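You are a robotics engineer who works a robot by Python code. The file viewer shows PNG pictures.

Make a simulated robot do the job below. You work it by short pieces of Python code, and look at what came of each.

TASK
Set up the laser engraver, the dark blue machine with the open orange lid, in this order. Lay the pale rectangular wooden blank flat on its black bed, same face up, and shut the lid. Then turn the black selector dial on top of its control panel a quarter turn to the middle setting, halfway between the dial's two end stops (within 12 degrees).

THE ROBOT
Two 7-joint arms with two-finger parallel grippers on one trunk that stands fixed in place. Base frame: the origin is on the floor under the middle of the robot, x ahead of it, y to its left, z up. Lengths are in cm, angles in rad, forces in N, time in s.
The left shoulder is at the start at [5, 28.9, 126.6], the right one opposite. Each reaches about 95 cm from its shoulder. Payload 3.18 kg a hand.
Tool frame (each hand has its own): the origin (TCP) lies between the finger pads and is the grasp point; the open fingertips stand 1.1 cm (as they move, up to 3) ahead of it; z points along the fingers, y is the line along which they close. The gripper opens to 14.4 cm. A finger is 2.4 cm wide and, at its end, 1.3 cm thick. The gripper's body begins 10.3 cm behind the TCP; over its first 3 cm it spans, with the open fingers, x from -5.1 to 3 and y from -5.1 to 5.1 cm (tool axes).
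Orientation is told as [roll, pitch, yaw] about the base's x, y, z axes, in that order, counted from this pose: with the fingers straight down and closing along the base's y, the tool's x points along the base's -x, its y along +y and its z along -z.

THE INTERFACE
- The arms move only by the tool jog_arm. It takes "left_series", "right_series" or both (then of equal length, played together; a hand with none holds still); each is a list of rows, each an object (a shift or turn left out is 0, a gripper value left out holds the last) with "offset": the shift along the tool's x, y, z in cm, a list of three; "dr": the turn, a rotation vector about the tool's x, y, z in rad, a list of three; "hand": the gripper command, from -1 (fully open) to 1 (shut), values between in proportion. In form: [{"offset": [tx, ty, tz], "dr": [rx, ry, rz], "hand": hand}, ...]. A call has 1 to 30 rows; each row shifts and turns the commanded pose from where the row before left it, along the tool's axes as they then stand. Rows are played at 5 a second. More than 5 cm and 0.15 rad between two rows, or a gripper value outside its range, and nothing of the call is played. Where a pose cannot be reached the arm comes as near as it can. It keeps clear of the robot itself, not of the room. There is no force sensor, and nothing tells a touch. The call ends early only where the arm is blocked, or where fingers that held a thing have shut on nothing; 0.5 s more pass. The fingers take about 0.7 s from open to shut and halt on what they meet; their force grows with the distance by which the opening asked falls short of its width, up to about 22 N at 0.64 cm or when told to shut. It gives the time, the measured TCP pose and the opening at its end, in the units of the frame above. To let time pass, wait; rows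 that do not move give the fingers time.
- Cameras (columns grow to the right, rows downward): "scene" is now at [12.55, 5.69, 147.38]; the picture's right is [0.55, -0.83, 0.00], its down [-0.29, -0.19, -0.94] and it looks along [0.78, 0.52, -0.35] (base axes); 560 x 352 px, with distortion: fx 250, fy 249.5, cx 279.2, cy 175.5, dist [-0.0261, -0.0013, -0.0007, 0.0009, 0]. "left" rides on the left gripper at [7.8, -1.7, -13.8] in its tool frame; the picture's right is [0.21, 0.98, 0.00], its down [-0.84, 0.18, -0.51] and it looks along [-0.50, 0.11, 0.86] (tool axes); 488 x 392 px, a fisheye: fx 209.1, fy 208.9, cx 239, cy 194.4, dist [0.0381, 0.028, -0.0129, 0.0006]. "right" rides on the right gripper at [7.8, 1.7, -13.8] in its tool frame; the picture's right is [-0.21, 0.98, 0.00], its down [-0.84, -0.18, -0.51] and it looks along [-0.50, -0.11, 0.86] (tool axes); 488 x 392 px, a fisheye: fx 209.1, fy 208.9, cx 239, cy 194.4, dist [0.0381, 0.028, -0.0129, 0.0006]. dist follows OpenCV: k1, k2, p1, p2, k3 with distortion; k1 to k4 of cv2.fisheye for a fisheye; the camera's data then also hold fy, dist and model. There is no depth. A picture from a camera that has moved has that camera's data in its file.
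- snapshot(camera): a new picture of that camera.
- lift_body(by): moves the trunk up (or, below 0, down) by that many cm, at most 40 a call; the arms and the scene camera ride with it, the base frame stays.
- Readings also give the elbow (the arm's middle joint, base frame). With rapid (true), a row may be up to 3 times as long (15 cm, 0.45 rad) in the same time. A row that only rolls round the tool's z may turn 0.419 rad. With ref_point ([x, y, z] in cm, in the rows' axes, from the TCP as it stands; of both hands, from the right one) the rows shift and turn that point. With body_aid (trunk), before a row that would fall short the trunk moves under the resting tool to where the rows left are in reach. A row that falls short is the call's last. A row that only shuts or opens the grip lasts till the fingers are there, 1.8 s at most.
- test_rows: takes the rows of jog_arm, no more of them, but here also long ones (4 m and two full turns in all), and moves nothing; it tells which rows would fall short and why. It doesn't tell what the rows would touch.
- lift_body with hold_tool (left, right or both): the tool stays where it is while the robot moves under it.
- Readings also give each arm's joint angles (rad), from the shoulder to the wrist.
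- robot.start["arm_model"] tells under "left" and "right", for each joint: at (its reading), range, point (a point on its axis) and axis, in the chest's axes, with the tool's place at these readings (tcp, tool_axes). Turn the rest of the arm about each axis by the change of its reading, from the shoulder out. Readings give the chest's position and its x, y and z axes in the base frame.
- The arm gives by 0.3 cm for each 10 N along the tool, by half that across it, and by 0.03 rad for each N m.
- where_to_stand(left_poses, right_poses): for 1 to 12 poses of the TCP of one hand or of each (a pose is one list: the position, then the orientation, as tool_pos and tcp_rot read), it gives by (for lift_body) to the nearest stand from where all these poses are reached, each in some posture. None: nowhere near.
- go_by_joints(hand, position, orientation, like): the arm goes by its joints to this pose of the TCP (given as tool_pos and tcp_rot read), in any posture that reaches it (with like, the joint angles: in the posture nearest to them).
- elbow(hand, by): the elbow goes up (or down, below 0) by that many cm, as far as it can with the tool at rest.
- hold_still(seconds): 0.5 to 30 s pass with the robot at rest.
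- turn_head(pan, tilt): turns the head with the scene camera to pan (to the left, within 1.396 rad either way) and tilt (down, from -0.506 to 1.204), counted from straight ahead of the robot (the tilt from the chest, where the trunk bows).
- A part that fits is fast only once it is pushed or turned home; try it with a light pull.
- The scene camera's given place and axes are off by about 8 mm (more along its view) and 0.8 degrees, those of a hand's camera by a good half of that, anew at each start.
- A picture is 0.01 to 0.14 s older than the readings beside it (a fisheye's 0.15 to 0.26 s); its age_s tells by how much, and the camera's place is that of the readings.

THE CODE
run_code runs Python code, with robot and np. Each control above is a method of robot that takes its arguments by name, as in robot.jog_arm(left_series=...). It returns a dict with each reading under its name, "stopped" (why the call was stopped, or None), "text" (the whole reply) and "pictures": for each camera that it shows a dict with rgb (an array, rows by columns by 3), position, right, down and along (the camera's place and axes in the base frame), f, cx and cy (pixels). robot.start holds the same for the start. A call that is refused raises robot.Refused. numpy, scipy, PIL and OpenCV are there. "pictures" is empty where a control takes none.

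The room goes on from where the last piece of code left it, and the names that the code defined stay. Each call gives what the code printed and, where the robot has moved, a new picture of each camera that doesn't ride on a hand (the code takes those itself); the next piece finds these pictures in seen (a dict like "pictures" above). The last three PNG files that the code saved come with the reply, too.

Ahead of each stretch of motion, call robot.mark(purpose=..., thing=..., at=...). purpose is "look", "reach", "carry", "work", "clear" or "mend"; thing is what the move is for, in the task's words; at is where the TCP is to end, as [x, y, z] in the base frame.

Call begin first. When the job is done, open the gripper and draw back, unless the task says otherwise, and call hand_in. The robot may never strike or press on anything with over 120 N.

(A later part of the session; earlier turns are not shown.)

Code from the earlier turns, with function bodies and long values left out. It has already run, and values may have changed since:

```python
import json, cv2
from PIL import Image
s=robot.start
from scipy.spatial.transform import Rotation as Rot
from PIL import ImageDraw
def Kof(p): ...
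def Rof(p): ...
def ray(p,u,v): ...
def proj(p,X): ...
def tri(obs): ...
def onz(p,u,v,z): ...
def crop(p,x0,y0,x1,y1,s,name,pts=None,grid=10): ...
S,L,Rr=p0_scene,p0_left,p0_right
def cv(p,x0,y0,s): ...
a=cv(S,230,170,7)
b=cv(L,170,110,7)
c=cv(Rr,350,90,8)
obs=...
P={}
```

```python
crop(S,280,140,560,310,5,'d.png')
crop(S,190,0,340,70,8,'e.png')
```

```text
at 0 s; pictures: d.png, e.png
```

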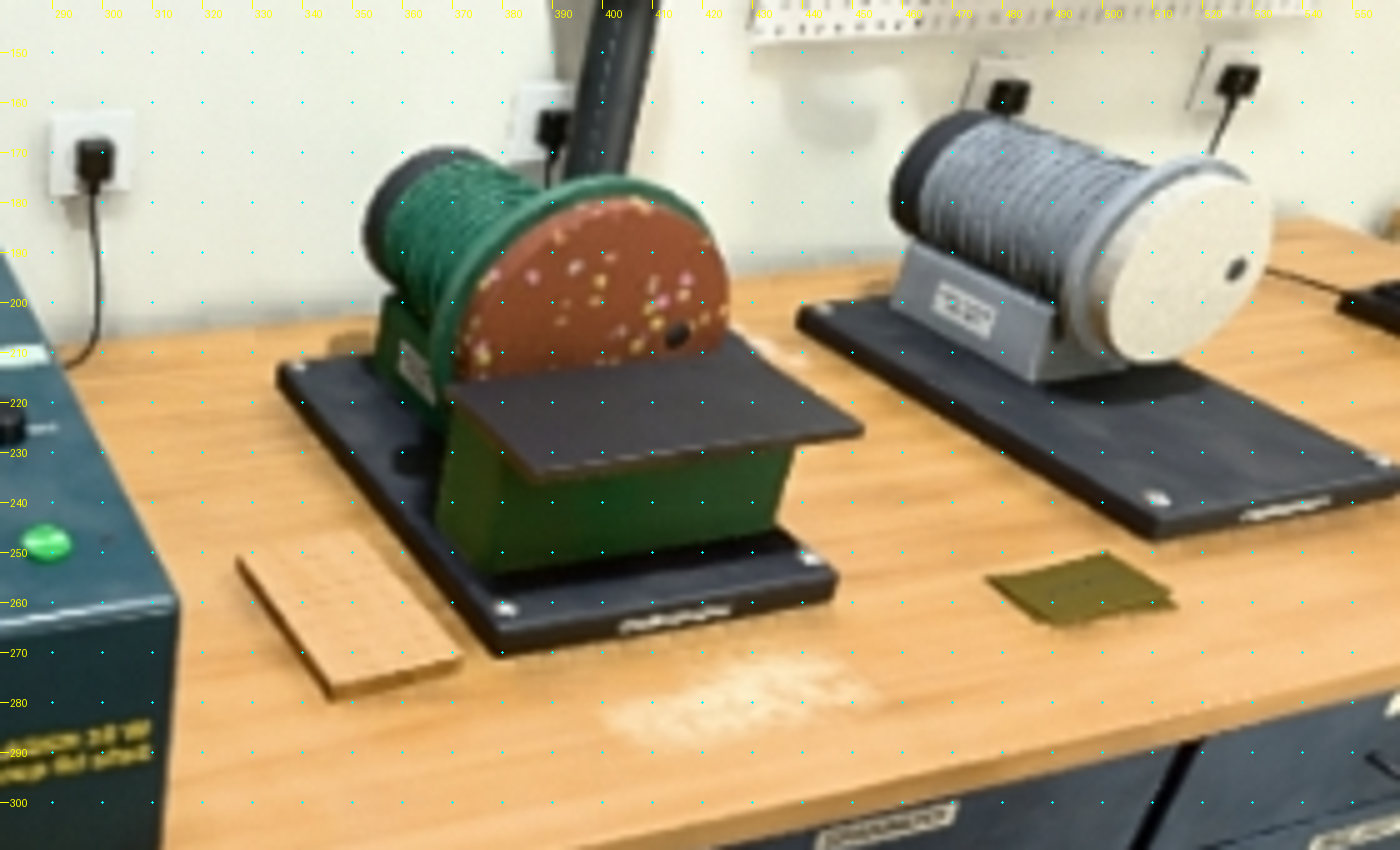

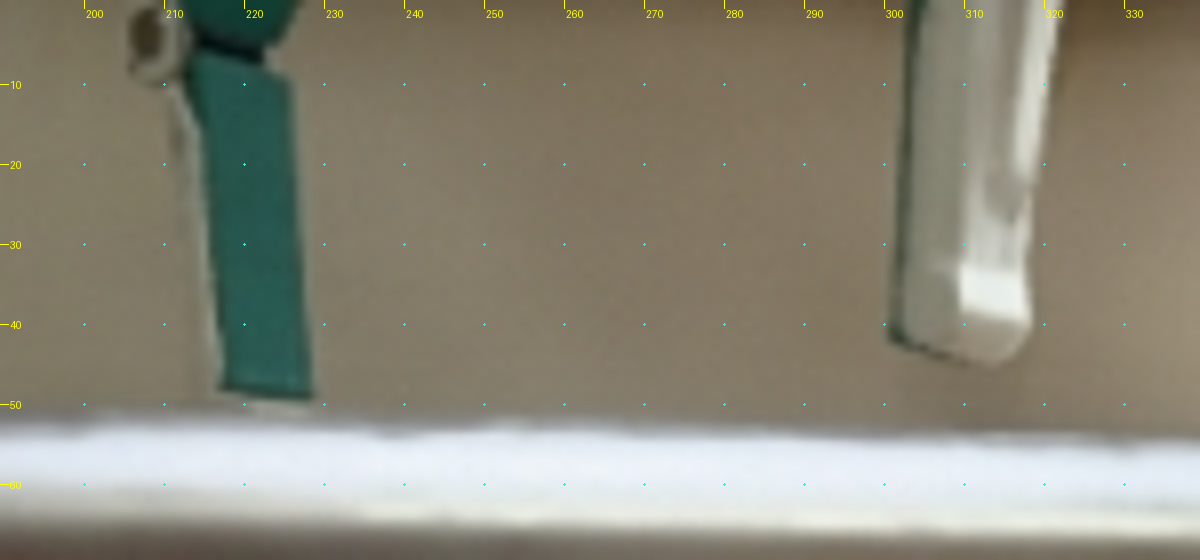

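```python
from scipy.optimize import least_squares
R0=np.diag([-1.,1,-1])
def Rtool(rpy): return Rot.from_euler('xyz',rpy).as_matrix()@R0
def rpy_of(R): return Rot.from_matrix(R@R0).as_euler('xyz')
S['cam']='scene';L['cam']='left';Rr['cam']='right'
a2=cv(S,30,50,5);b2=cv(L,290,150,6);a3=cv(S,20,180,5);b3=cv(L,270,25,6);b4=cv(L,60,130,6);c4=cv(Rr,230,150,5);a4=cv(S,280,140,5);a5=cv(S,190,0,8)
bF=cv(L,0,0,3);cF=cv(Rr,0,0,3)
obs.update({
'screw3':[a4(810,557),b4(518,548),c4(428,422)],
'screw4':[a4(1156,497),c4(209,614)],
'screw5':[a4(826,310),c4(417,694)],
'screw6':[a4(1384,462),c4(78,721)],
'sandtabFR':[a4(863,427),b4(463,635),c4(458,508)],
'sandtabFL':[a4(538,473),b4(690,487)],
'plug1':[a4(95,160),bF(803,815),c4(1047,422)],
'plug2':[a3(240,162),b3(1008,811)],
'sp1':[a4(985,577),c4(303,491)],
'sp2':[a4(1105,552),c4(231,558)],
'hingeL':[a3(489,70),b3(848,892)],
'hingeR':[a2(1105,667),b2(90,494),c(968,764)],
'wallFLo':[a3(99,588),b3(657,210)],
'railF':[a3(259,641),b3(567,291)],
'hTL':[a2(543,72),b2(1005,672)],
'hTR':[a2(779,76),b2(724,851)],
'hBL':[a2(555,130),b2(957,620)],
'hBR':[a2(785,130),b2(684,792)],
'lipR':[a2(1125,182),b2(119,817)],
'st1':[bF(181,347),cF(388,500)],'st2':[bF(245,392),cF(482,520)],'st3':[bF(225,467),cF(388,585)],'tleg':[bF(340,221),cF(535,310)],
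})
TL=(np.array(s['left_tool_pos']),Rtool(s['left_tcp_rot']));TR=(np.array(s['right_tool_pos']),Rtool(s['right_tcp_rot']))
# pad corners: (obs, tool pose, sx, sy, width)
pads=[(b4(566,175),TL,1,-1,14.4),(b4(566,321),TL,-1,-1,14.4),(b2(188,245),TL,1,1,14.4),(b2(130,372),TL,-1,1,14.4),
(c4(478,52),TR,1,1,14.4),(c4(481,177),TR,-1,1,14.4),(cF(467,577),TR,1,-1,14.4),(cF(493,637),TR,-1,-1,14.4),
(a5(222,388),TL,1,1,14.4),(a5(314,398),TL,-1,1,14.4),(a5(890,338),TL,1,-1,14.4)]
cams=['scene','left','right']
def corr(p,C):
    e=C[p['cam']]; q=dict(p); R=Rof(p)
    U,_,Vt=np.linalg.svd(R);R=U@Vt
    q['position']=np.array(p['position'])+R@e[:3]; R2=R@Rot.from_rotvec(e[3:]).as_matrix()
    q['right'],q['down'],q['along']=R2.T
    return q
levels=[['panFR','panFL','panBR','panBL'],['panFRbot','panFLbot','sp1','sp2'],['blankFL','blankBL','blankFR','blankBR'],['screw1','screw2','screw3'],['screw4','screw5','screw6'],['hingeL','hingeR'],['hTL','hTR'],['hBL','hBR']]
verts=[('panFR','panFRbot'),('panFL','panFLbot')]
def BA(obs,pads,verbose=True):
    keys=list(obs); X0=np.array([tri(obs[k])[0] for k in keys])
    def un(x): return {c:x[6*i:6*i+6] for i,c in enumerate(cams)},x[18:21],dict(zip(keys,x[21:].reshape(-1,3)))
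    def f(x,lab=None):
        C,pp,Q=un(x); r=[]; cache={}
        def cc(p):
            if id(p) not in cache: cache[id(p)]=corr(p,C)
            return cache[id(p)]
        for k in keys:
            for p,u,v in obs[k]:
                e=(proj(cc(p),Q[k])[0]-[u,v]); r+=list(e/0.5)
                if lab is not None: lab.setdefault(k,[]).append(round(float(np.hypot(*e)),1))
        for (p,u,v),(t,R),sx,sy,w in pads:
            X=t+R@np.array([sx*(1.15+pp[0]),sy*(w/2+pp[1]),1.1+pp[2]]); e=proj(cc(p),X)[0]-[u,v]; r+=list(e/0.8)
            if lab is not None: lab.setdefault('pads',[]).append(round(float(np.hypot(*e)),1))
        r+=list(pp/0.1)
        r+=list(C['scene'][:3]/[.5,.5,.8])+list(C['scene'][3:]/0.010)
        for h in('left','right'): r+=list(C[h][:3]/[.3,.3,.45])+list(C[h][3:]/0.006)
        for g in levels:
            z=np.array([Q[k][2] for k in g if k in Q]); r+=list((z-z.mean())/0.15)
        for k1,k2 in verts: r+=list((Q[k1]-Q[k2])[:2]/0.15)
        for k in['st1','st2','st3','tleg']: r.append((Q[k][2]-0.5)/1.5)
        return np.array(r)
    sol=least_squares(f,np.r_[np.zeros(21),X0.ravel()],loss='soft_l1',f_scale=2,x_scale='jac')
    lab={};f(sol.x,lab);C,pp,Q=un(sol.x)
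    if verbose:
        for c_ in cams: print(c_,C[c_][:3],np.degrees(C[c_][3:]))
        print(pp,lab.get('pads'),sol.cost)
        for k in keys: print(k,Q[k],lab[k])
    return C,Q
C,Q=BA(obs,pads)
```

```text
scene [ 0.962 -0.169 -0.263] [-1.399  0.895 -0.112]
left [ 0.216  0.127 -0.498] [ 0.128 -0.022  0.383]
right [-0.043 -0.2   -0.246] [-0.34   0.036 -0.366]
[-0.006  0.053  0.031] [0.5, 0.3, 0.2, 0.5, 0.2, 0.4, 0.7, 0.8, 0.8, 0.5, 0.1] 150.7621123545976
green [ 59.772  31.623 105.554] [0.1, 0.2, 0.1]
red [ 79.289  51.081 105.87 ] [0.3, 0.2, 0.1]
dialtop [ 67.49   39.306 106.756] [0.3, 0.1, 0.4]
panFR [ 60.204  24.063 104.957] [0.2, 0.2, 0.3]
panFL [ 52.165  32.042 104.901] [0.2, 0.2, 0.3]
panBR [ 92.615  56.401 104.959] [0.3, 0.2, 0.2]
panBL [ 84.562  64.264 105.024] [0.4, 0.5, 0.9]
panFRbot [60.1   24.025 86.71 ] [0.3, 0.4, 0.5]
panFLbot [52.168 32.081 86.749] [0.2, 0.4, 0.5]
blankFL [76.812 19.879 88.048] [0.4, 0.2, 0.6]
blankBL [85.541 29.929 88.126] [0.4, 0.4, 0.3]
blankFR [83.884 13.624 88.146] [0.4, 0.4]
blankBR [93.218 23.91  88.112] [0.3, 0.3]
screw1 [88.088 12.081 89.855] [0.1, 0.1]
screw2 [111.532  35.206  89.866] [0.3, 0.3]
screw3 [105.759  -5.5    89.811] [0.2, 0.0, 0.3]
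screw4 [128.685 -28.647  89.834] [0.2, 0.3]
screw5 [151.708  -5.518  89.846] [0.3, 0.4]
screw6 [145.709 -46.347  89.838] [0.3, 0.5]
sandtabFR [105.788  -6.097 100.909] [0.3, 0.3, 0.3]
sandtabFL [ 87.438  11.741 101.247] [0.3, 0.4]
plug1 [108.913  55.569 106.53 ] [0.2, 0.2, 0.1]
plug2 [ 39.707 125.399  95.664] [0.1, 0.1]
sp1 [115.136 -17.382  86.705] [0.1, 0.2]
sp2 [123.568 -25.593  86.734] [0.1, 0.1]
hingeL [ 48.227  95.524 108.97 ] [0.4, 0.3]
hingeR [ 81.483  61.893 109.056] [0.2, 0.2, 0.3]
wallFLo [ 17.193  66.945 104.927] [0.2, 0.4]
railF [21.37  67.758 97.317] [0.3, 0.5]
hTL [ 52.834  74.993 150.609] [0.3, 0.2]
hTR [ 61.361  66.724 150.544] [0.2, 0.2]
hBL [ 53.067  75.305 147.761] [0.0, 0.0]
hBR [ 61.621  67.    147.748] [0.0, 0.0]
lipR [ 66.189  46.705 145.275] [0.3, 0.2]
st1 [  81.482 -136.993    0.766] [0.2, 0.1]
st2 [  94.223 -109.444    1.606] [0.5, 0.4]
st3 [ 116.547 -127.761   -2.699] [6.6, 24.3]
tleg [ 42.087 -75.416   1.084] [0.5, 0.4]
at 0 s; pictures: none, as the robot has not moved
```

```python
obs['st3']=obs['st2']
C,Q=BA(obs,pads,False)
for c_ in cams: print(c_,C[c_][:3],np.degrees(C[c_][3:]))
dv=(Q['panBR']-Q['panFR']+Q['panBL']-Q['panFL']);du=Q['hingeR']-Q['hingeL']+Q['panFR']-Q['wallFLo']
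print(np.degrees(np.arctan2(dv[1],dv[0])),np.degrees(np.arctan2(du[1],du[0])))
ang=(np.arctan2(dv[1],dv[0])+np.arctan2(du[1],du[0])+np.pi/2)/2
ev=np.array([np.cos(ang),np.sin(ang),0]);eu=np.array([np.sin(ang),-np.cos(ang),0]);ez=np.array([0,0,1.])
O=np.r_[Q['panFL'][:2],0];RM=np.stack([eu,ev,ez],1)
def toM(X): return (np.array(X)-O)@RM
def frM(m): return O+np.array(m,float)@RM.T
for k in Q: print(k,toM(Q[k]))
Sc,Lc,Rc=corr(S,C),corr(L,C),corr(Rr,C)
def onM(ob,ax,val):
    p,u,v=ob;o,d=ray(corr(p,C),u,v);o=toM(o);d=d@RM;return o+d*(val-o[ax])/d[ax]
print('lid top right',onM(a2(1092,122),0,-0.4),'left',onM(a2(237,121),0,-47.7),'lipL',onM(a2(73,189),0,-47.7))
print('hinge strip low',onM(a2(1105,702),0,-0.4),onM(a3(497,105),0,-47.7))
print('front sill top front',onM(a3(1250,665),0,0),'back',onM(a3(1245,648),0,0),'bot',onM(a3(1252,695),0,0))
print('sill, v=0',onM(a3(1250,665),1,0),onM(a3(700,757),1,0),onM(a3(700,790),1,0))
print('bed/left wall',onM(a3(330,700),0,-48),onM(a3(480,420),0,-48),onM(b3(560,420),0,-48),onM(b3(650,660),0,-48))
print('gantry',tri([(Sc,)+a3(530,243)[1:],(Lc,)+b3(700,762)[1:]]),toM(tri([(Sc,)+a3(530,243)[1:],(Lc,)+b3(700,762)[1:]])[0]),toM(tri([(Sc,)+a3(1145,187)[1:],(Lc,)+b3(150,1063)[1:]])[0]))
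print('bedline',toM(tri([(Sc,)+a3(408,690)[1:],(Lc,)+b3(482,350)[1:]])[0]))
```

```text
scene [ 1.012 -0.136 -0.334] [-1.41   0.805 -0.102]
left [ 0.165  0.102 -0.505] [0.045 0.118 0.335]
right [-0.02  -0.213 -0.265] [-0.376 -0.035 -0.342]
44.94017730186965 -44.97523524560739
green [  5.692   5.086 105.337]
red [  5.706  32.857 105.591]
dialtop [  5.706  16.042 106.527]
panFR [ 11.375   0.054 104.709]
panFL [  0.      0.    104.652]
panBR [ 11.38   46.125 104.687]
panBL [  0.063  45.98  104.752]
panFRbot [11.329 -0.033 86.348]
panFLbot [-0.03   0.042 86.386]
blankFL [26.148  8.948 87.657]
blankBL [25.197 22.31  87.729]
blankFR [35.638  9.549 87.747]
blankBR [34.939 23.508 87.714]
screw1 [39.745 11.47  89.43 ]
screw2 [39.928 44.636 89.44 ]
screw3 [64.796 11.559 89.387]
screw4 [97.754 11.543 89.278]
screw5 [97.662 44.455 89.285]
screw6 [122.528  11.106  89.275]
sandtabFR [ 65.209  11.123 100.584]
sandtabFL [ 39.495  10.719 100.938]
plug1 [ 23.575  57.265 106.19 ]
plug2 [-75.352  57.392  95.421]
sp1 [79.849  9.729 86.33 ]
sp2 [91.683  9.904 86.356]
hingeL [-48.031  42.278 108.737]
hingeR [ -0.433  42.098 108.804]
wallFLo [-49.612  -0.206 104.77 ]
railF [-47.258   3.371  97.099]
hTL [-30.053  30.805 150.629]
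hTR [-18.131  31.029 150.556]
hBL [-30.111  31.195 147.77 ]
hBR [-18.144  31.409 147.749]
lipR [ -0.468  20.245 145.253]
st1 [140.904 -99.009   0.079]
st2 [130.428 -70.422   0.876]
st3 [130.428 -70.422   0.876]
tleg [ 69.173 -83.291   0.454]
lid top right [ -0.4    36.79  148.245] left [-47.7    35.56  148.386] lipL [-47.7    19.94  145.493]
hinge strip low [ -0.4    43.298 105.311] [-47.7    41.424 106.218]
front sill top front [ 0.     3.267 84.892] back [ 0.     4.97  84.255] bot [ 0.     2.71  83.132]
sill, v=0 [-0.543  0.    88.946] [-28.231   0.     89.055] [-28.643   0.     86.712]
bed/left wall [-48.      6.887  88.964] [-48.     28.194  89.223] [-48.     13.179  88.207] [-48.     31.591  89.644]
gantry (array([45.278, 88.977, 98.332]), [0.03, 0.03]) [-45.121  35.19   98.332] [-2.182 34.906 98.08 ]
bedline [-43.766   6.092  89.77 ]
at 0 s; pictures: none, as the robot has not moved
```

```python
def RM_tool(tilt=0,yaw=0):
    # tilt: fingers lean forward (+v) from straight down; yaw: about z, relative to machine
    return Rot.from_euler('z',ang+yaw).as_matrix()@Rot.from_euler('y',-tilt).as_matrix()@R0
def pose(m,R): return [float(x) for x in np.r_[frM(m),rpy_of(R)]]
print(RM_tool(0.5)[:,2]@RM)
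for t in [0,10,20,30,40]:
    r=robot.where_to_stand(left_poses=[pose([30.5,16.1,89],RM_tool(np.radians(t),0.06))]);print('L',t,r['text'])
    r=robot.where_to_stand(right_poses=[pose([30.5,16.1,89],RM_tool(np.radians(t),0.06))]);print('R',t,r['text'])
for t in [0,20,30]:
    print('bed',t,robot.where_to_stand(left_poses=[pose([-24,17,92],RM_tool(np.radians(t)))])['text'])
for t in [30,40,50,60]:
    print('lid',t,robot.where_to_stand(left_poses=[pose([-24,31,150],RM_tool(np.radians(t)))])['text'])
for t in [40,60,75,90]:
    print('lidshut',t,robot.where_to_stand(left_poses=[pose([-24,-2,100],RM_tool(np.radians(t)))])['text'])
for y in [45,0,-45,-90]:
    print('dial',y,robot.where_to_stand(left_poses=[pose([5.7,16,108],RM_tool(0,np.radians(y)))])['text'])
```

```text
[ 0.     0.479 -0.878]
L 0 by: None
R 0 by: None
L 10 by: None
R 10 by: None
L 20 by: -30.0
R 20 by: None
L 30 by: -30.0
R 30 by: None
L 40 by: -30.0
R 40 by: None
bed 0 by: 0.0
bed 20 by: 0.0
bed 30 by: 0.0
lid 30 by: None
lid 40 by: 0.0
lid 50 by: 0.0
lid 60 by: 0.0
lidshut 40 by: None
lidshut 60 by: None
lidshut 75 by: None
code8:15: UserWarning: Gimbal lock detected. Setting third angle to zero since it is not possible to uniquely determine all angles.
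  print('lidshut',t,robot.where_to_stand(left_poses=[pose([-24,-2,100],RM_tool(np.radians(t)))])['text'])
lidshut 90 by: 0.0
dial 45 by: 0.0
dial 0 by: 0.0
dial -45 by: 0.0
dial -90 by: 0.0
at 0 s; pictures: scene
```

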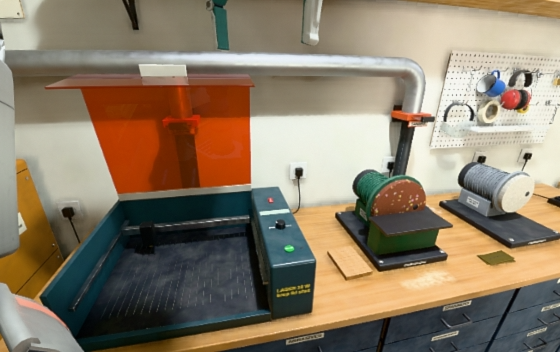

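```python
AM=s['arm_model']
def rodr(a,t):
    K=np.array([[0,-a[2],a[1]],[a[2],0,-a[0]],[-a[1],a[0],0]]);return np.eye(3)+np.sin(t)*K+(1-np.cos(t))*K@K
def fk(q,h='left',full=False):
    m=AM[h];R=np.eye(3);t=np.zeros(3);pts=[];axs=[]
    for i in range(7):
        a_=np.array(m['axis'][i]);a_=a_/np.linalg.norm(a_);p=np.array(m['point'][i])
        pts.append(R@p+t);axs.append(R@a_)
        Ri=rodr(a_,q[i]-m['at'][i]); t=t+R@(p-Ri@p); R=R@Ri
    T=R@np.array(m['tcp'])+t; Rt=R@np.array(m['tool_axes']).T
    return (T,Rt,np.array(pts),np.array(axs)) if full else (T,Rt)
def ik(X,Rd,q0,chest,h='left',it=80,Rc_=np.eye(3)):
    lim=np.array(AM[h]['range']);q=np.array(q0,float);Xc=Rc_.T@(np.array(X)-chest);Rd=Rc_.T@Rd
    for _ in range(it):
        T,R,pts,axs=fk(q,h,True)
        e=np.r_[(Xc-T)/30,Rot.from_matrix(Rd@R.T).as_rotvec()]
        if np.linalg.norm(e)<1e-3:break
        J=np.r_[np.cross(axs,T-pts).T/30,axs.T]
        free=np.ones(7,bool)
        for _2 in range(3):
            Jf=J*free;dq=Jf.T@np.linalg.solve(Jf@Jf.T+1e-3*np.eye(6),e)
            bad=((q<=lim[:,0]+.02)&(dq<0))|((q>=lim[:,1]-.02)&(dq>0))
            if not (bad&free).any():break
            free&=~bad
        dq*=min(1,0.4/(np.abs(dq).max()+1e-9));q=np.clip(q+dq,lim[:,0]+.02,lim[:,1]-.02)
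    return q,np.linalg.norm(e)
rng=np.random.default_rng(0)
def allik(X,R,chest,h='left',n=25):
    lim=np.array(AM[h]['range']);out=[]
    for _ in range(n):
        q,e=ik(X,R,rng.uniform(lim[:,0],lim[:,1]),chest,h,60)
        if e<2e-3: out.append(q)
    return out
ch0=np.array(s['chest position']);qL=np.array(s['left_joint angles'])
for dz in [0,-15,-30]:
    ch=ch0+[0,0,dz]
    print('dz',dz,'blank',[(t,len(allik(frM([30.5,16.1,89.5]),RM_tool(np.radians(t),.06),ch,n=10))) for t in [10,20,30,40]])
    print('   shut',[(t,len(allik(frM([-24,-2,100]),RM_tool(np.radians(t)),ch,n=10))) for t in [0,20,40,60,75,90,110]])
    print('   open',[(t,len(allik(frM([-24,31,150]),RM_tool(np.radians(t)),ch,n=10))) for t in [30,40,50,60,75,90]])
```

```text
dz 0 blank [(10, 0), (20, 0), (30, 0), (40, 0)]
   shut [(0, 4), (20, 0), (40, 0), (60, 0), (75, 0), (90, 2), (110, 5)]
   open [(30, 0), (40, 6), (50, 7), (60, 7), (75, 4), (90, 4)]
dz -15 blank [(10, 0), (20, 0), (30, 0), (40, 0)]
   shut [(0, 5), (20, 3), (40, 0), (60, 0), (75, 0), (90, 0), (110, 0)]
   open [(30, 0), (40, 0), (50, 0), (60, 4), (75, 7), (90, 7)]
dz -30 blank [(10, 0), (20, 0), (30, 0), (40, 0)]
   shut [(0, 7), (20, 5), (40, 4), (60, 0), (75, 0), (90, 0), (110, 0)]
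   open [(30, 0), (40, 0), (50, 0), (60, 0), (75, 0), (90, 9)]
at 0 s; pictures: none, as the robot has not moved
```

```python
import warnings;warnings.filterwarnings('ignore')
for v in [13,14.5,16]:
    print(v,[(t,robot.where_to_stand(left_poses=[pose([30.5,v,89],RM_tool(np.radians(t),0.06))])['by']) for t in [5,10,15,20,30,45,60]])
for x in range(60,92,3):
    print(x,robot.where_to_stand(left_poses=[[x,28.9,89,0,0,0.8]])['by'],end='; ')
def rows_between(p0,R0_,p1,R1,n):
    rv=Rot.from_matrix(R0_.T@R1).as_rotvec();rows=[];R=R0_
    for i in range(n):
        rows.append({'offset':[float(x) for x in R.T@(p1-p0)/n],'dr':[float(x) for x in rv/n]});R=R@Rot.from_rotvec(rv/n).as_matrix()
    return rows
print(robot.test_rows(left_series=rows_between(TL[0],TL[1],frM([30.5,15,89]),RM_tool(np.radians(20),.06),15))['text'])
```

```text
13 [(5, None), (10, -30.0), (15, -30.0), (20, -30.0), (30, -30.0), (45, -30.0), (60, -30.0)]
14.5 [(5, None), (10, -30.0), (15, -30.0), (20, -30.0), (30, -30.0), (45, -30.0), (60, -30.0)]
16 [(5, None), (10, None), (15, -30.0), (20, -30.0), (30, -30.0), (45, -30.0), (60, -30.0)]
60 0.0; 63 -10.0; 66 -20.0; 69 -30.0; 72 -30.0; 75 -30.0; 78 -30.0; 81 -30.0; 84 None; 87 None; 90 None; left hand would fall short: row 7, 8, 9, 10, 11, 12, 13, 14, 15 (row 7: joint 5, 7 at its end (1 is at the shoulder); short by 5.1 cm and 0.07 rad; the last pose is in reach with the trunk moved by -30.0 cm; with body_aid the robot looks for a place from which the rows are in reach)
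at 0 s; pictures: scene
```

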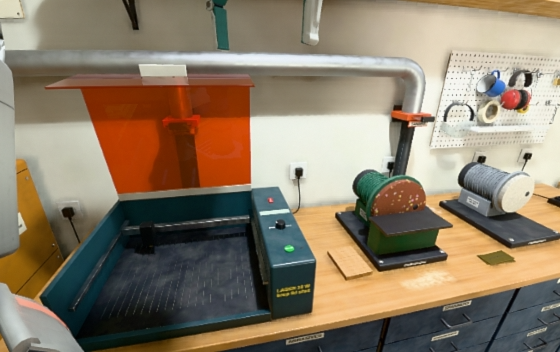

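```python
print(robot.where_to_stand(left_poses=[pose([30.5,15,89],RM_tool(np.radians(15),0.06)),pose([5,14,114],RM_tool(np.radians(15),0.0)),pose([-22,18,92],RM_tool(np.radians(15),0.0))])['text'])
robot.mark(purpose='reach',thing='pale rectangular wooden blank',at=[float(x) for x in frM([30.5,16.1,89])])
r=robot.lift_body(by=-32);print(r['text']);last=r
def snap(c):
    p=robot.snapshot(camera=c)['pictures'][c];p['cam']=c;return p
def big(p,name,s=3): Image.fromarray(p['rgb']).resize((p['rgb'].shape[1]*s,p['rgb'].shape[0]*s),Image.LANCZOS).save(name)
S1,L1,R1=snap('scene'),snap('left'),snap('right')
big(S1,'a.png');big(L1,'b.png');big(R1,'c.png')
```

```text
by: -30.0
clock: 3.8
left_tool_pos: [61.97, 28.96, 106.29]
left_tcp_rot: [0.024, 0.478, 0.031]
left_width: 14.4
left_joint angles: [2.885, 0.291, -2.508, 0.981, -1.733, 2.838, 2.25]
left_elbow: [41.13, 37.69, 125.14]
right_tool_pos: [53.54, -28.85, 110.87]
right_tcp_rot: [-0.001, 0.245, -0.003]
right_width: 14.35
right_joint angles: [2.902, 0.682, -1.85, 1.47, -2.051, 2.854, 2.733]
right_elbow: [35.67, -49.45, 122.84]
trunk travel left (down, up): [-10.0, 26.9]
chest position: [13.27, -0.09, 102.1]
chest axes: [[0.8757, 0.0002, -0.4828], [0.0, 1.0, 0.0005], [0.4828, -0.0004, 0.8757]]
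head pan, tilt: [0.586, 0.356]
stopped: the arm was blocked; the commanded pose is now the measured one
the left hand was carried 17.0 cm aside
the right hand was carried 8.2 cm aside
at 4 s; pictures: scene, a.png, b.png, c.png
```

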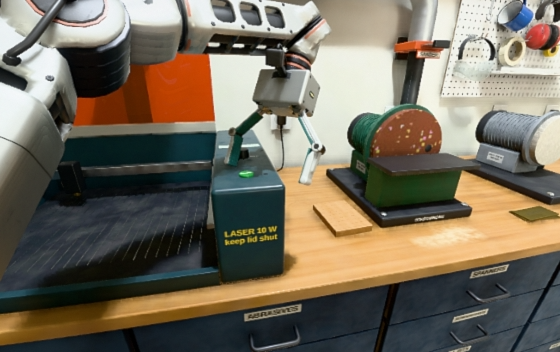

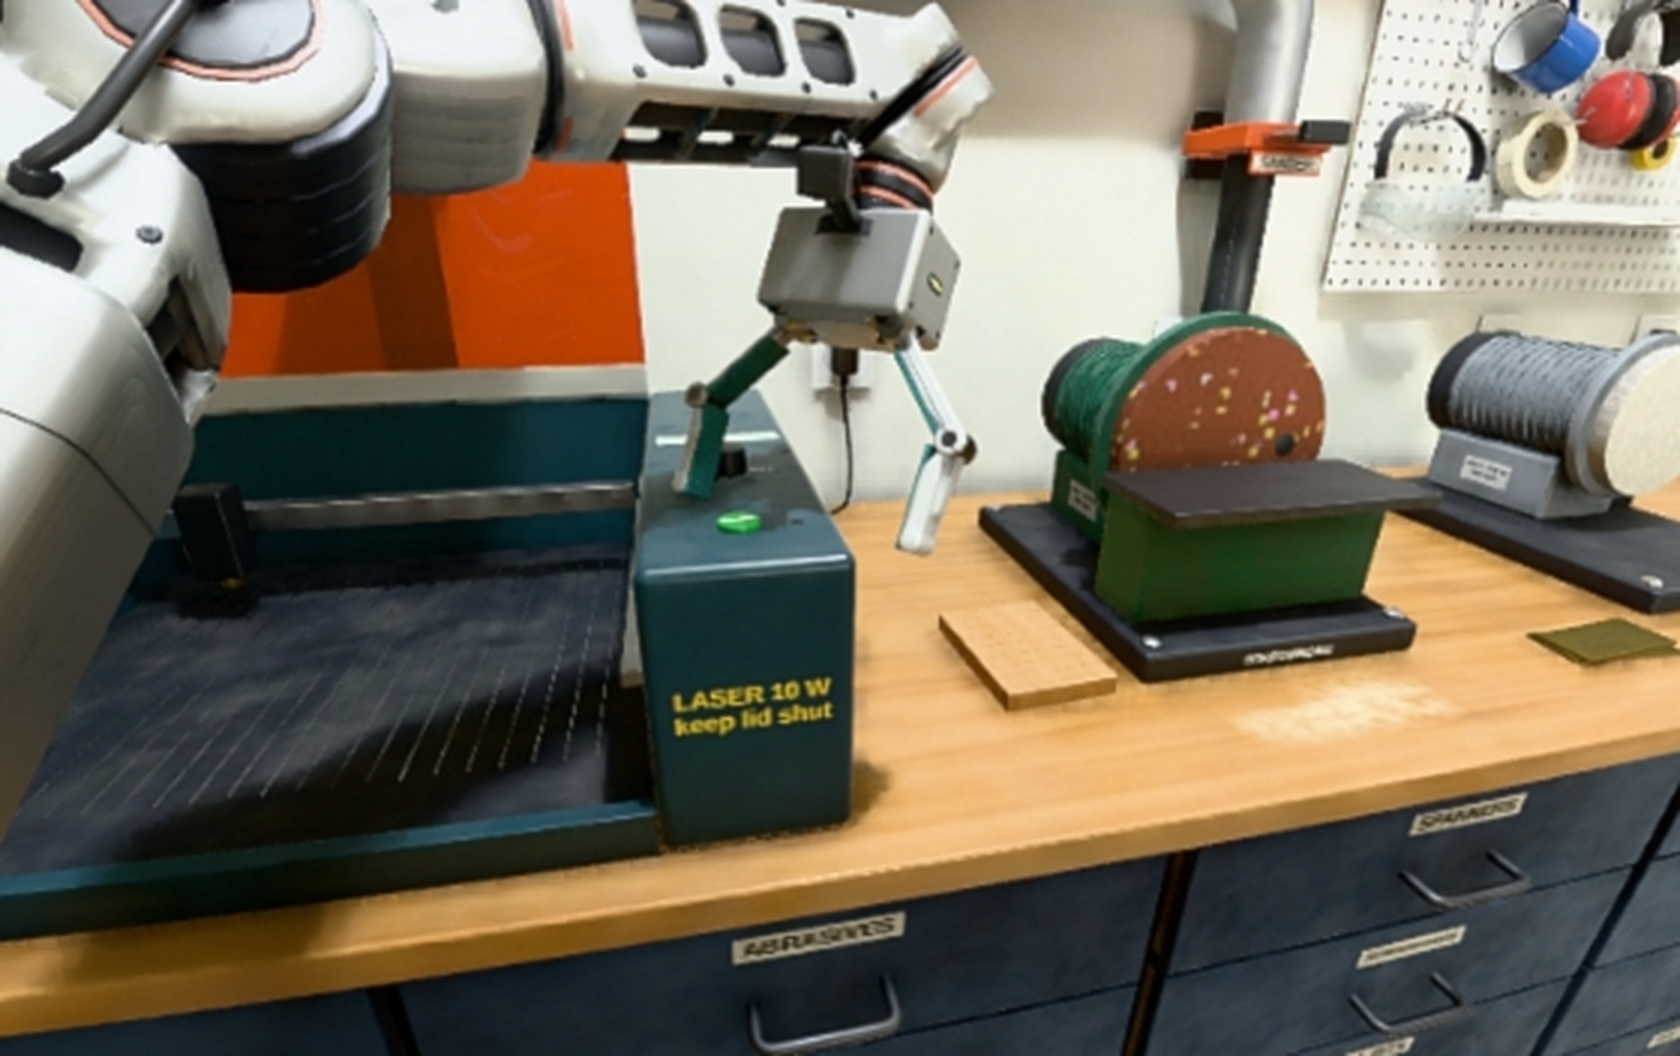

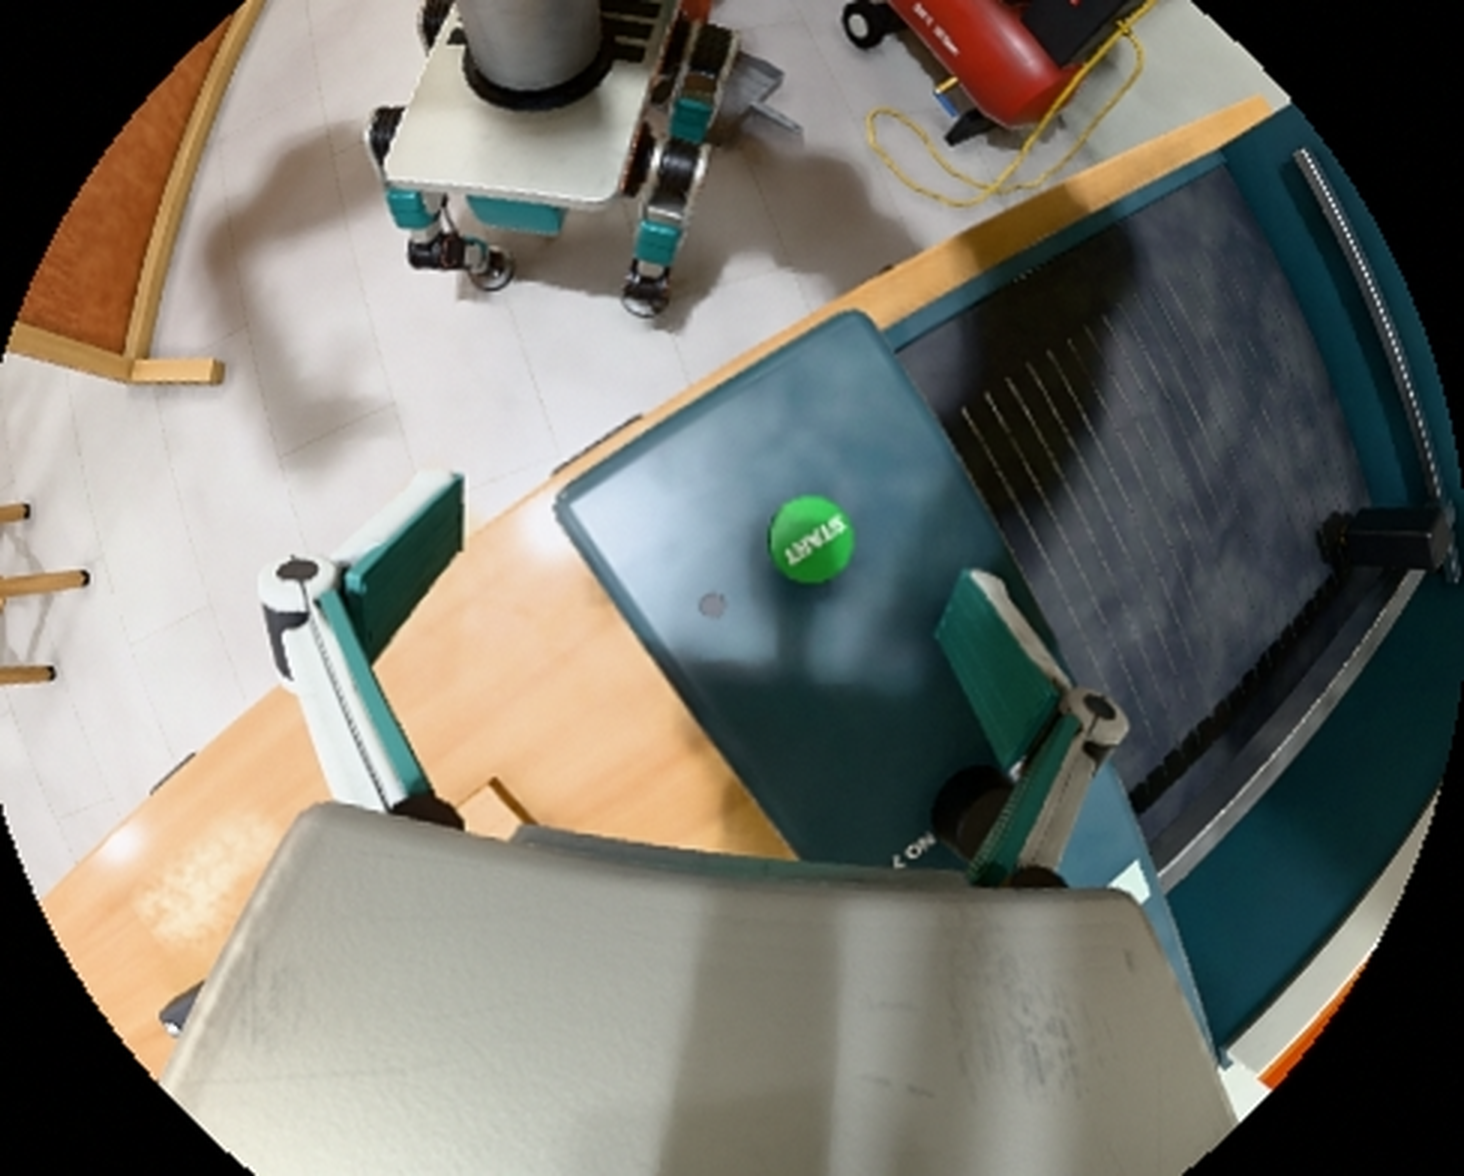

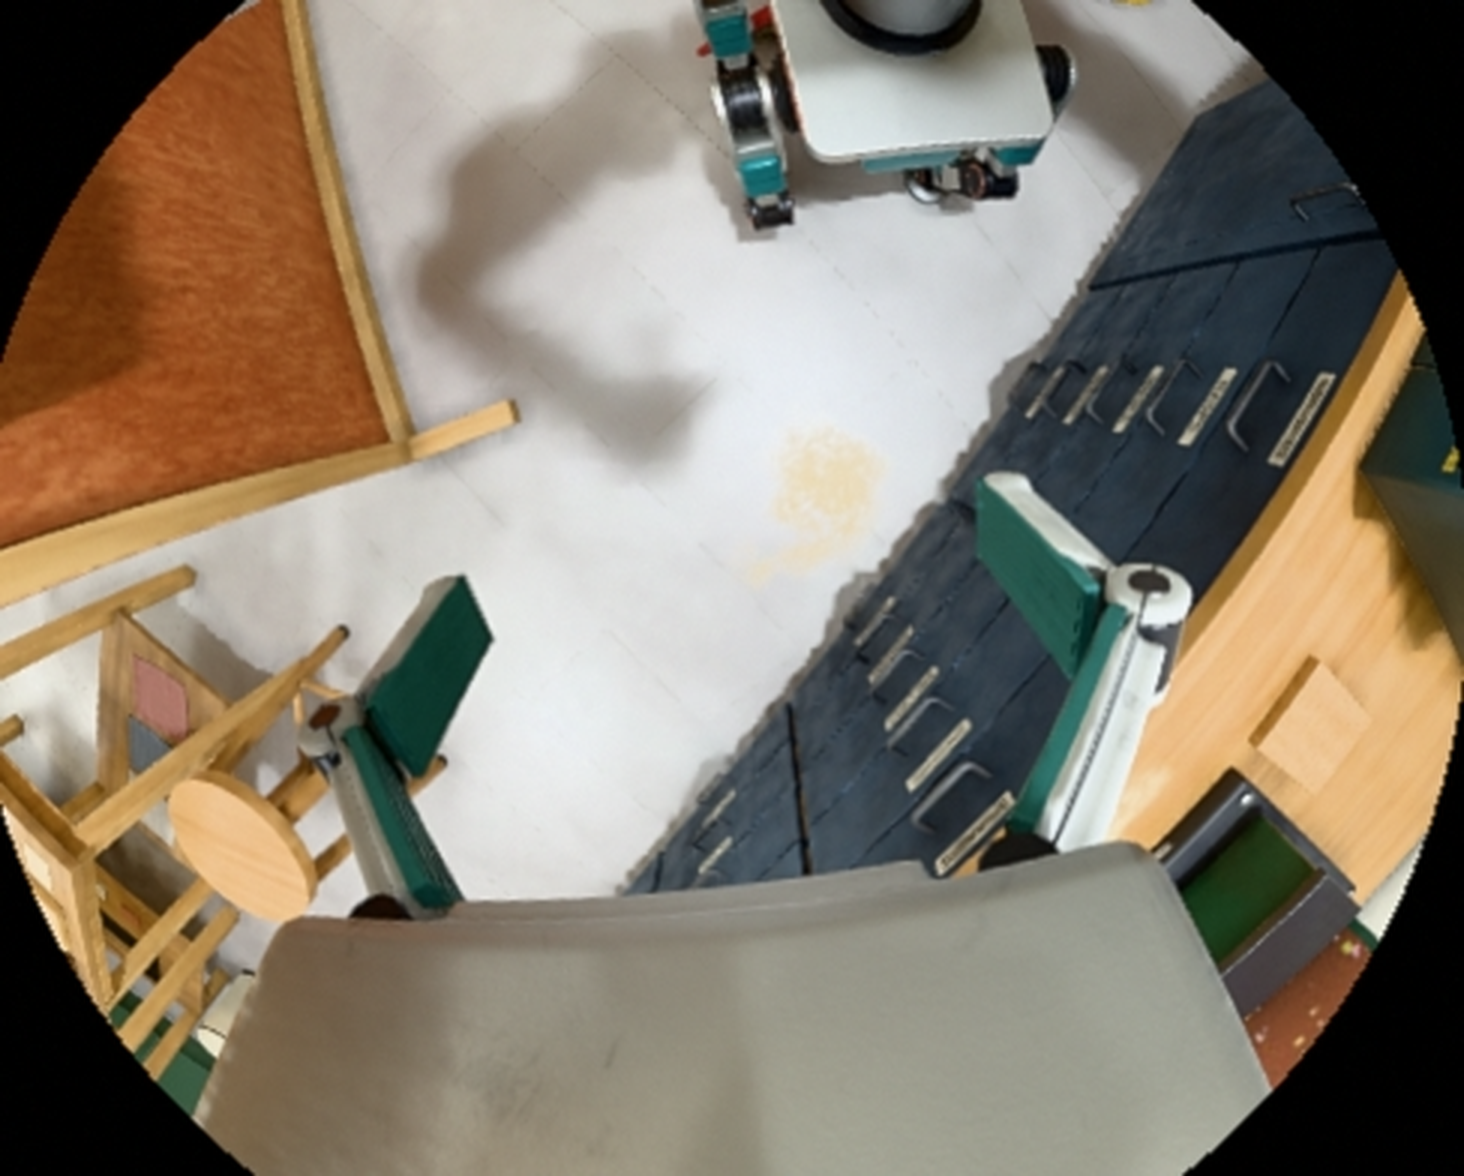

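```python
def state(r,h='left'):
    return np.array(r[h+'_tool_pos']),Rtool(r[h+'_tcp_rot']),np.array(r[h+'_joint angles']),np.array(r['chest position']),np.array(r['chest axes']).T
p,R,q,ch,Rch=state(last)
T_,R_=fk(q);print(ch+Rch@T_,p)
for sy in(1,-1):
    for sx in (1,-1): print(sy,sx,toM(p+R@[sx*1.2,sy*7.8,1.1]))
pts=[Q[k] for k in['green','red','dialtop','panFR','panFL','panBR','panBL','panFRbot','panFLbot','blankFL','blankBL','blankFR','blankBR','screw1','screw2','screw3','screw4','hingeR','plug1','sandtabFL','sandtabFR','railF']]
crop(corr(S1,C),190,90,490,300,5,'a.png',pts)
crop(corr(L1,C),120,20,488,380,4,'b.png',pts)
crop(corr(R1,C),360,120,488,340,6,'c.png',pts)
def boxd(X,lo,hi):
    m=toM(X);return np.linalg.norm(np.maximum(0,np.maximum(np.array(lo)-m,m-np.array(hi))),axis=-1)
def armpts(q,ch,Rch):
    T,R,pts,axs=fk(q,'left',True);pts=ch+pts@Rch.T
    return pts
def segs(pts,i,j,n=12): return np.linspace(pts[i],pts[j],n)
for t in[5,10,15,20,25,30]:
    out=[]
    lim=np.array(AM['left']['range'])
    qq,e=ik(frM([30.5,16.1,89.3]),RM_tool(np.radians(t),.06),q,ch,Rc_=Rch,it=200)
    pts_=armpts(qq,ch,Rch)
    print(t,round(e,4),qq,'elbow',pts_[3],'clear',boxd(segs(pts_,4,5),[0,0,80],[11.4,46,104.7]).min().round(1))
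```

```text
[ 62.054  28.9   106.257] [ 61.97  28.96 106.29]
1 1 [  2.41    8.845 106.032]
1 -1 [  3.869  10.399 104.928]
-1 1 [ 13.659  -1.957 105.699]
-1 -1 [ 15.118  -0.404 104.595]
5 0.2899 [ 2.291 -0.051 -1.23   0.055 -2.842  2.402  2.982] elbow [ 50.164  23.975 109.923] clear 6.8
10 0.324 [ 2.299 -0.07  -1.272  0.055 -2.842  2.379  2.982] elbow [ 50.021  23.245 110.064] clear 7.1
15 0.3621 [ 2.306 -0.089 -1.315  0.055 -2.842  2.359  2.982] elbow [ 49.87   22.504 110.164] clear 7.4
20 0.4032 [ 2.312 -0.109 -1.36   0.055 -2.842  2.342  2.982] elbow [ 49.71   21.748 110.222] clear 7.7
25 0.4465 [ 2.318 -0.13  -1.407  0.055 -2.842  2.326  2.982] elbow [ 49.54   20.973 110.237] clear 8.1
30 0.4916 [ 2.323 -0.152 -1.457  0.055 -2.842  2.314  2.982] elbow [ 49.359  20.173 110.203] clear 8.6
at 4 s; pictures: a.png, b.png, c.png
```

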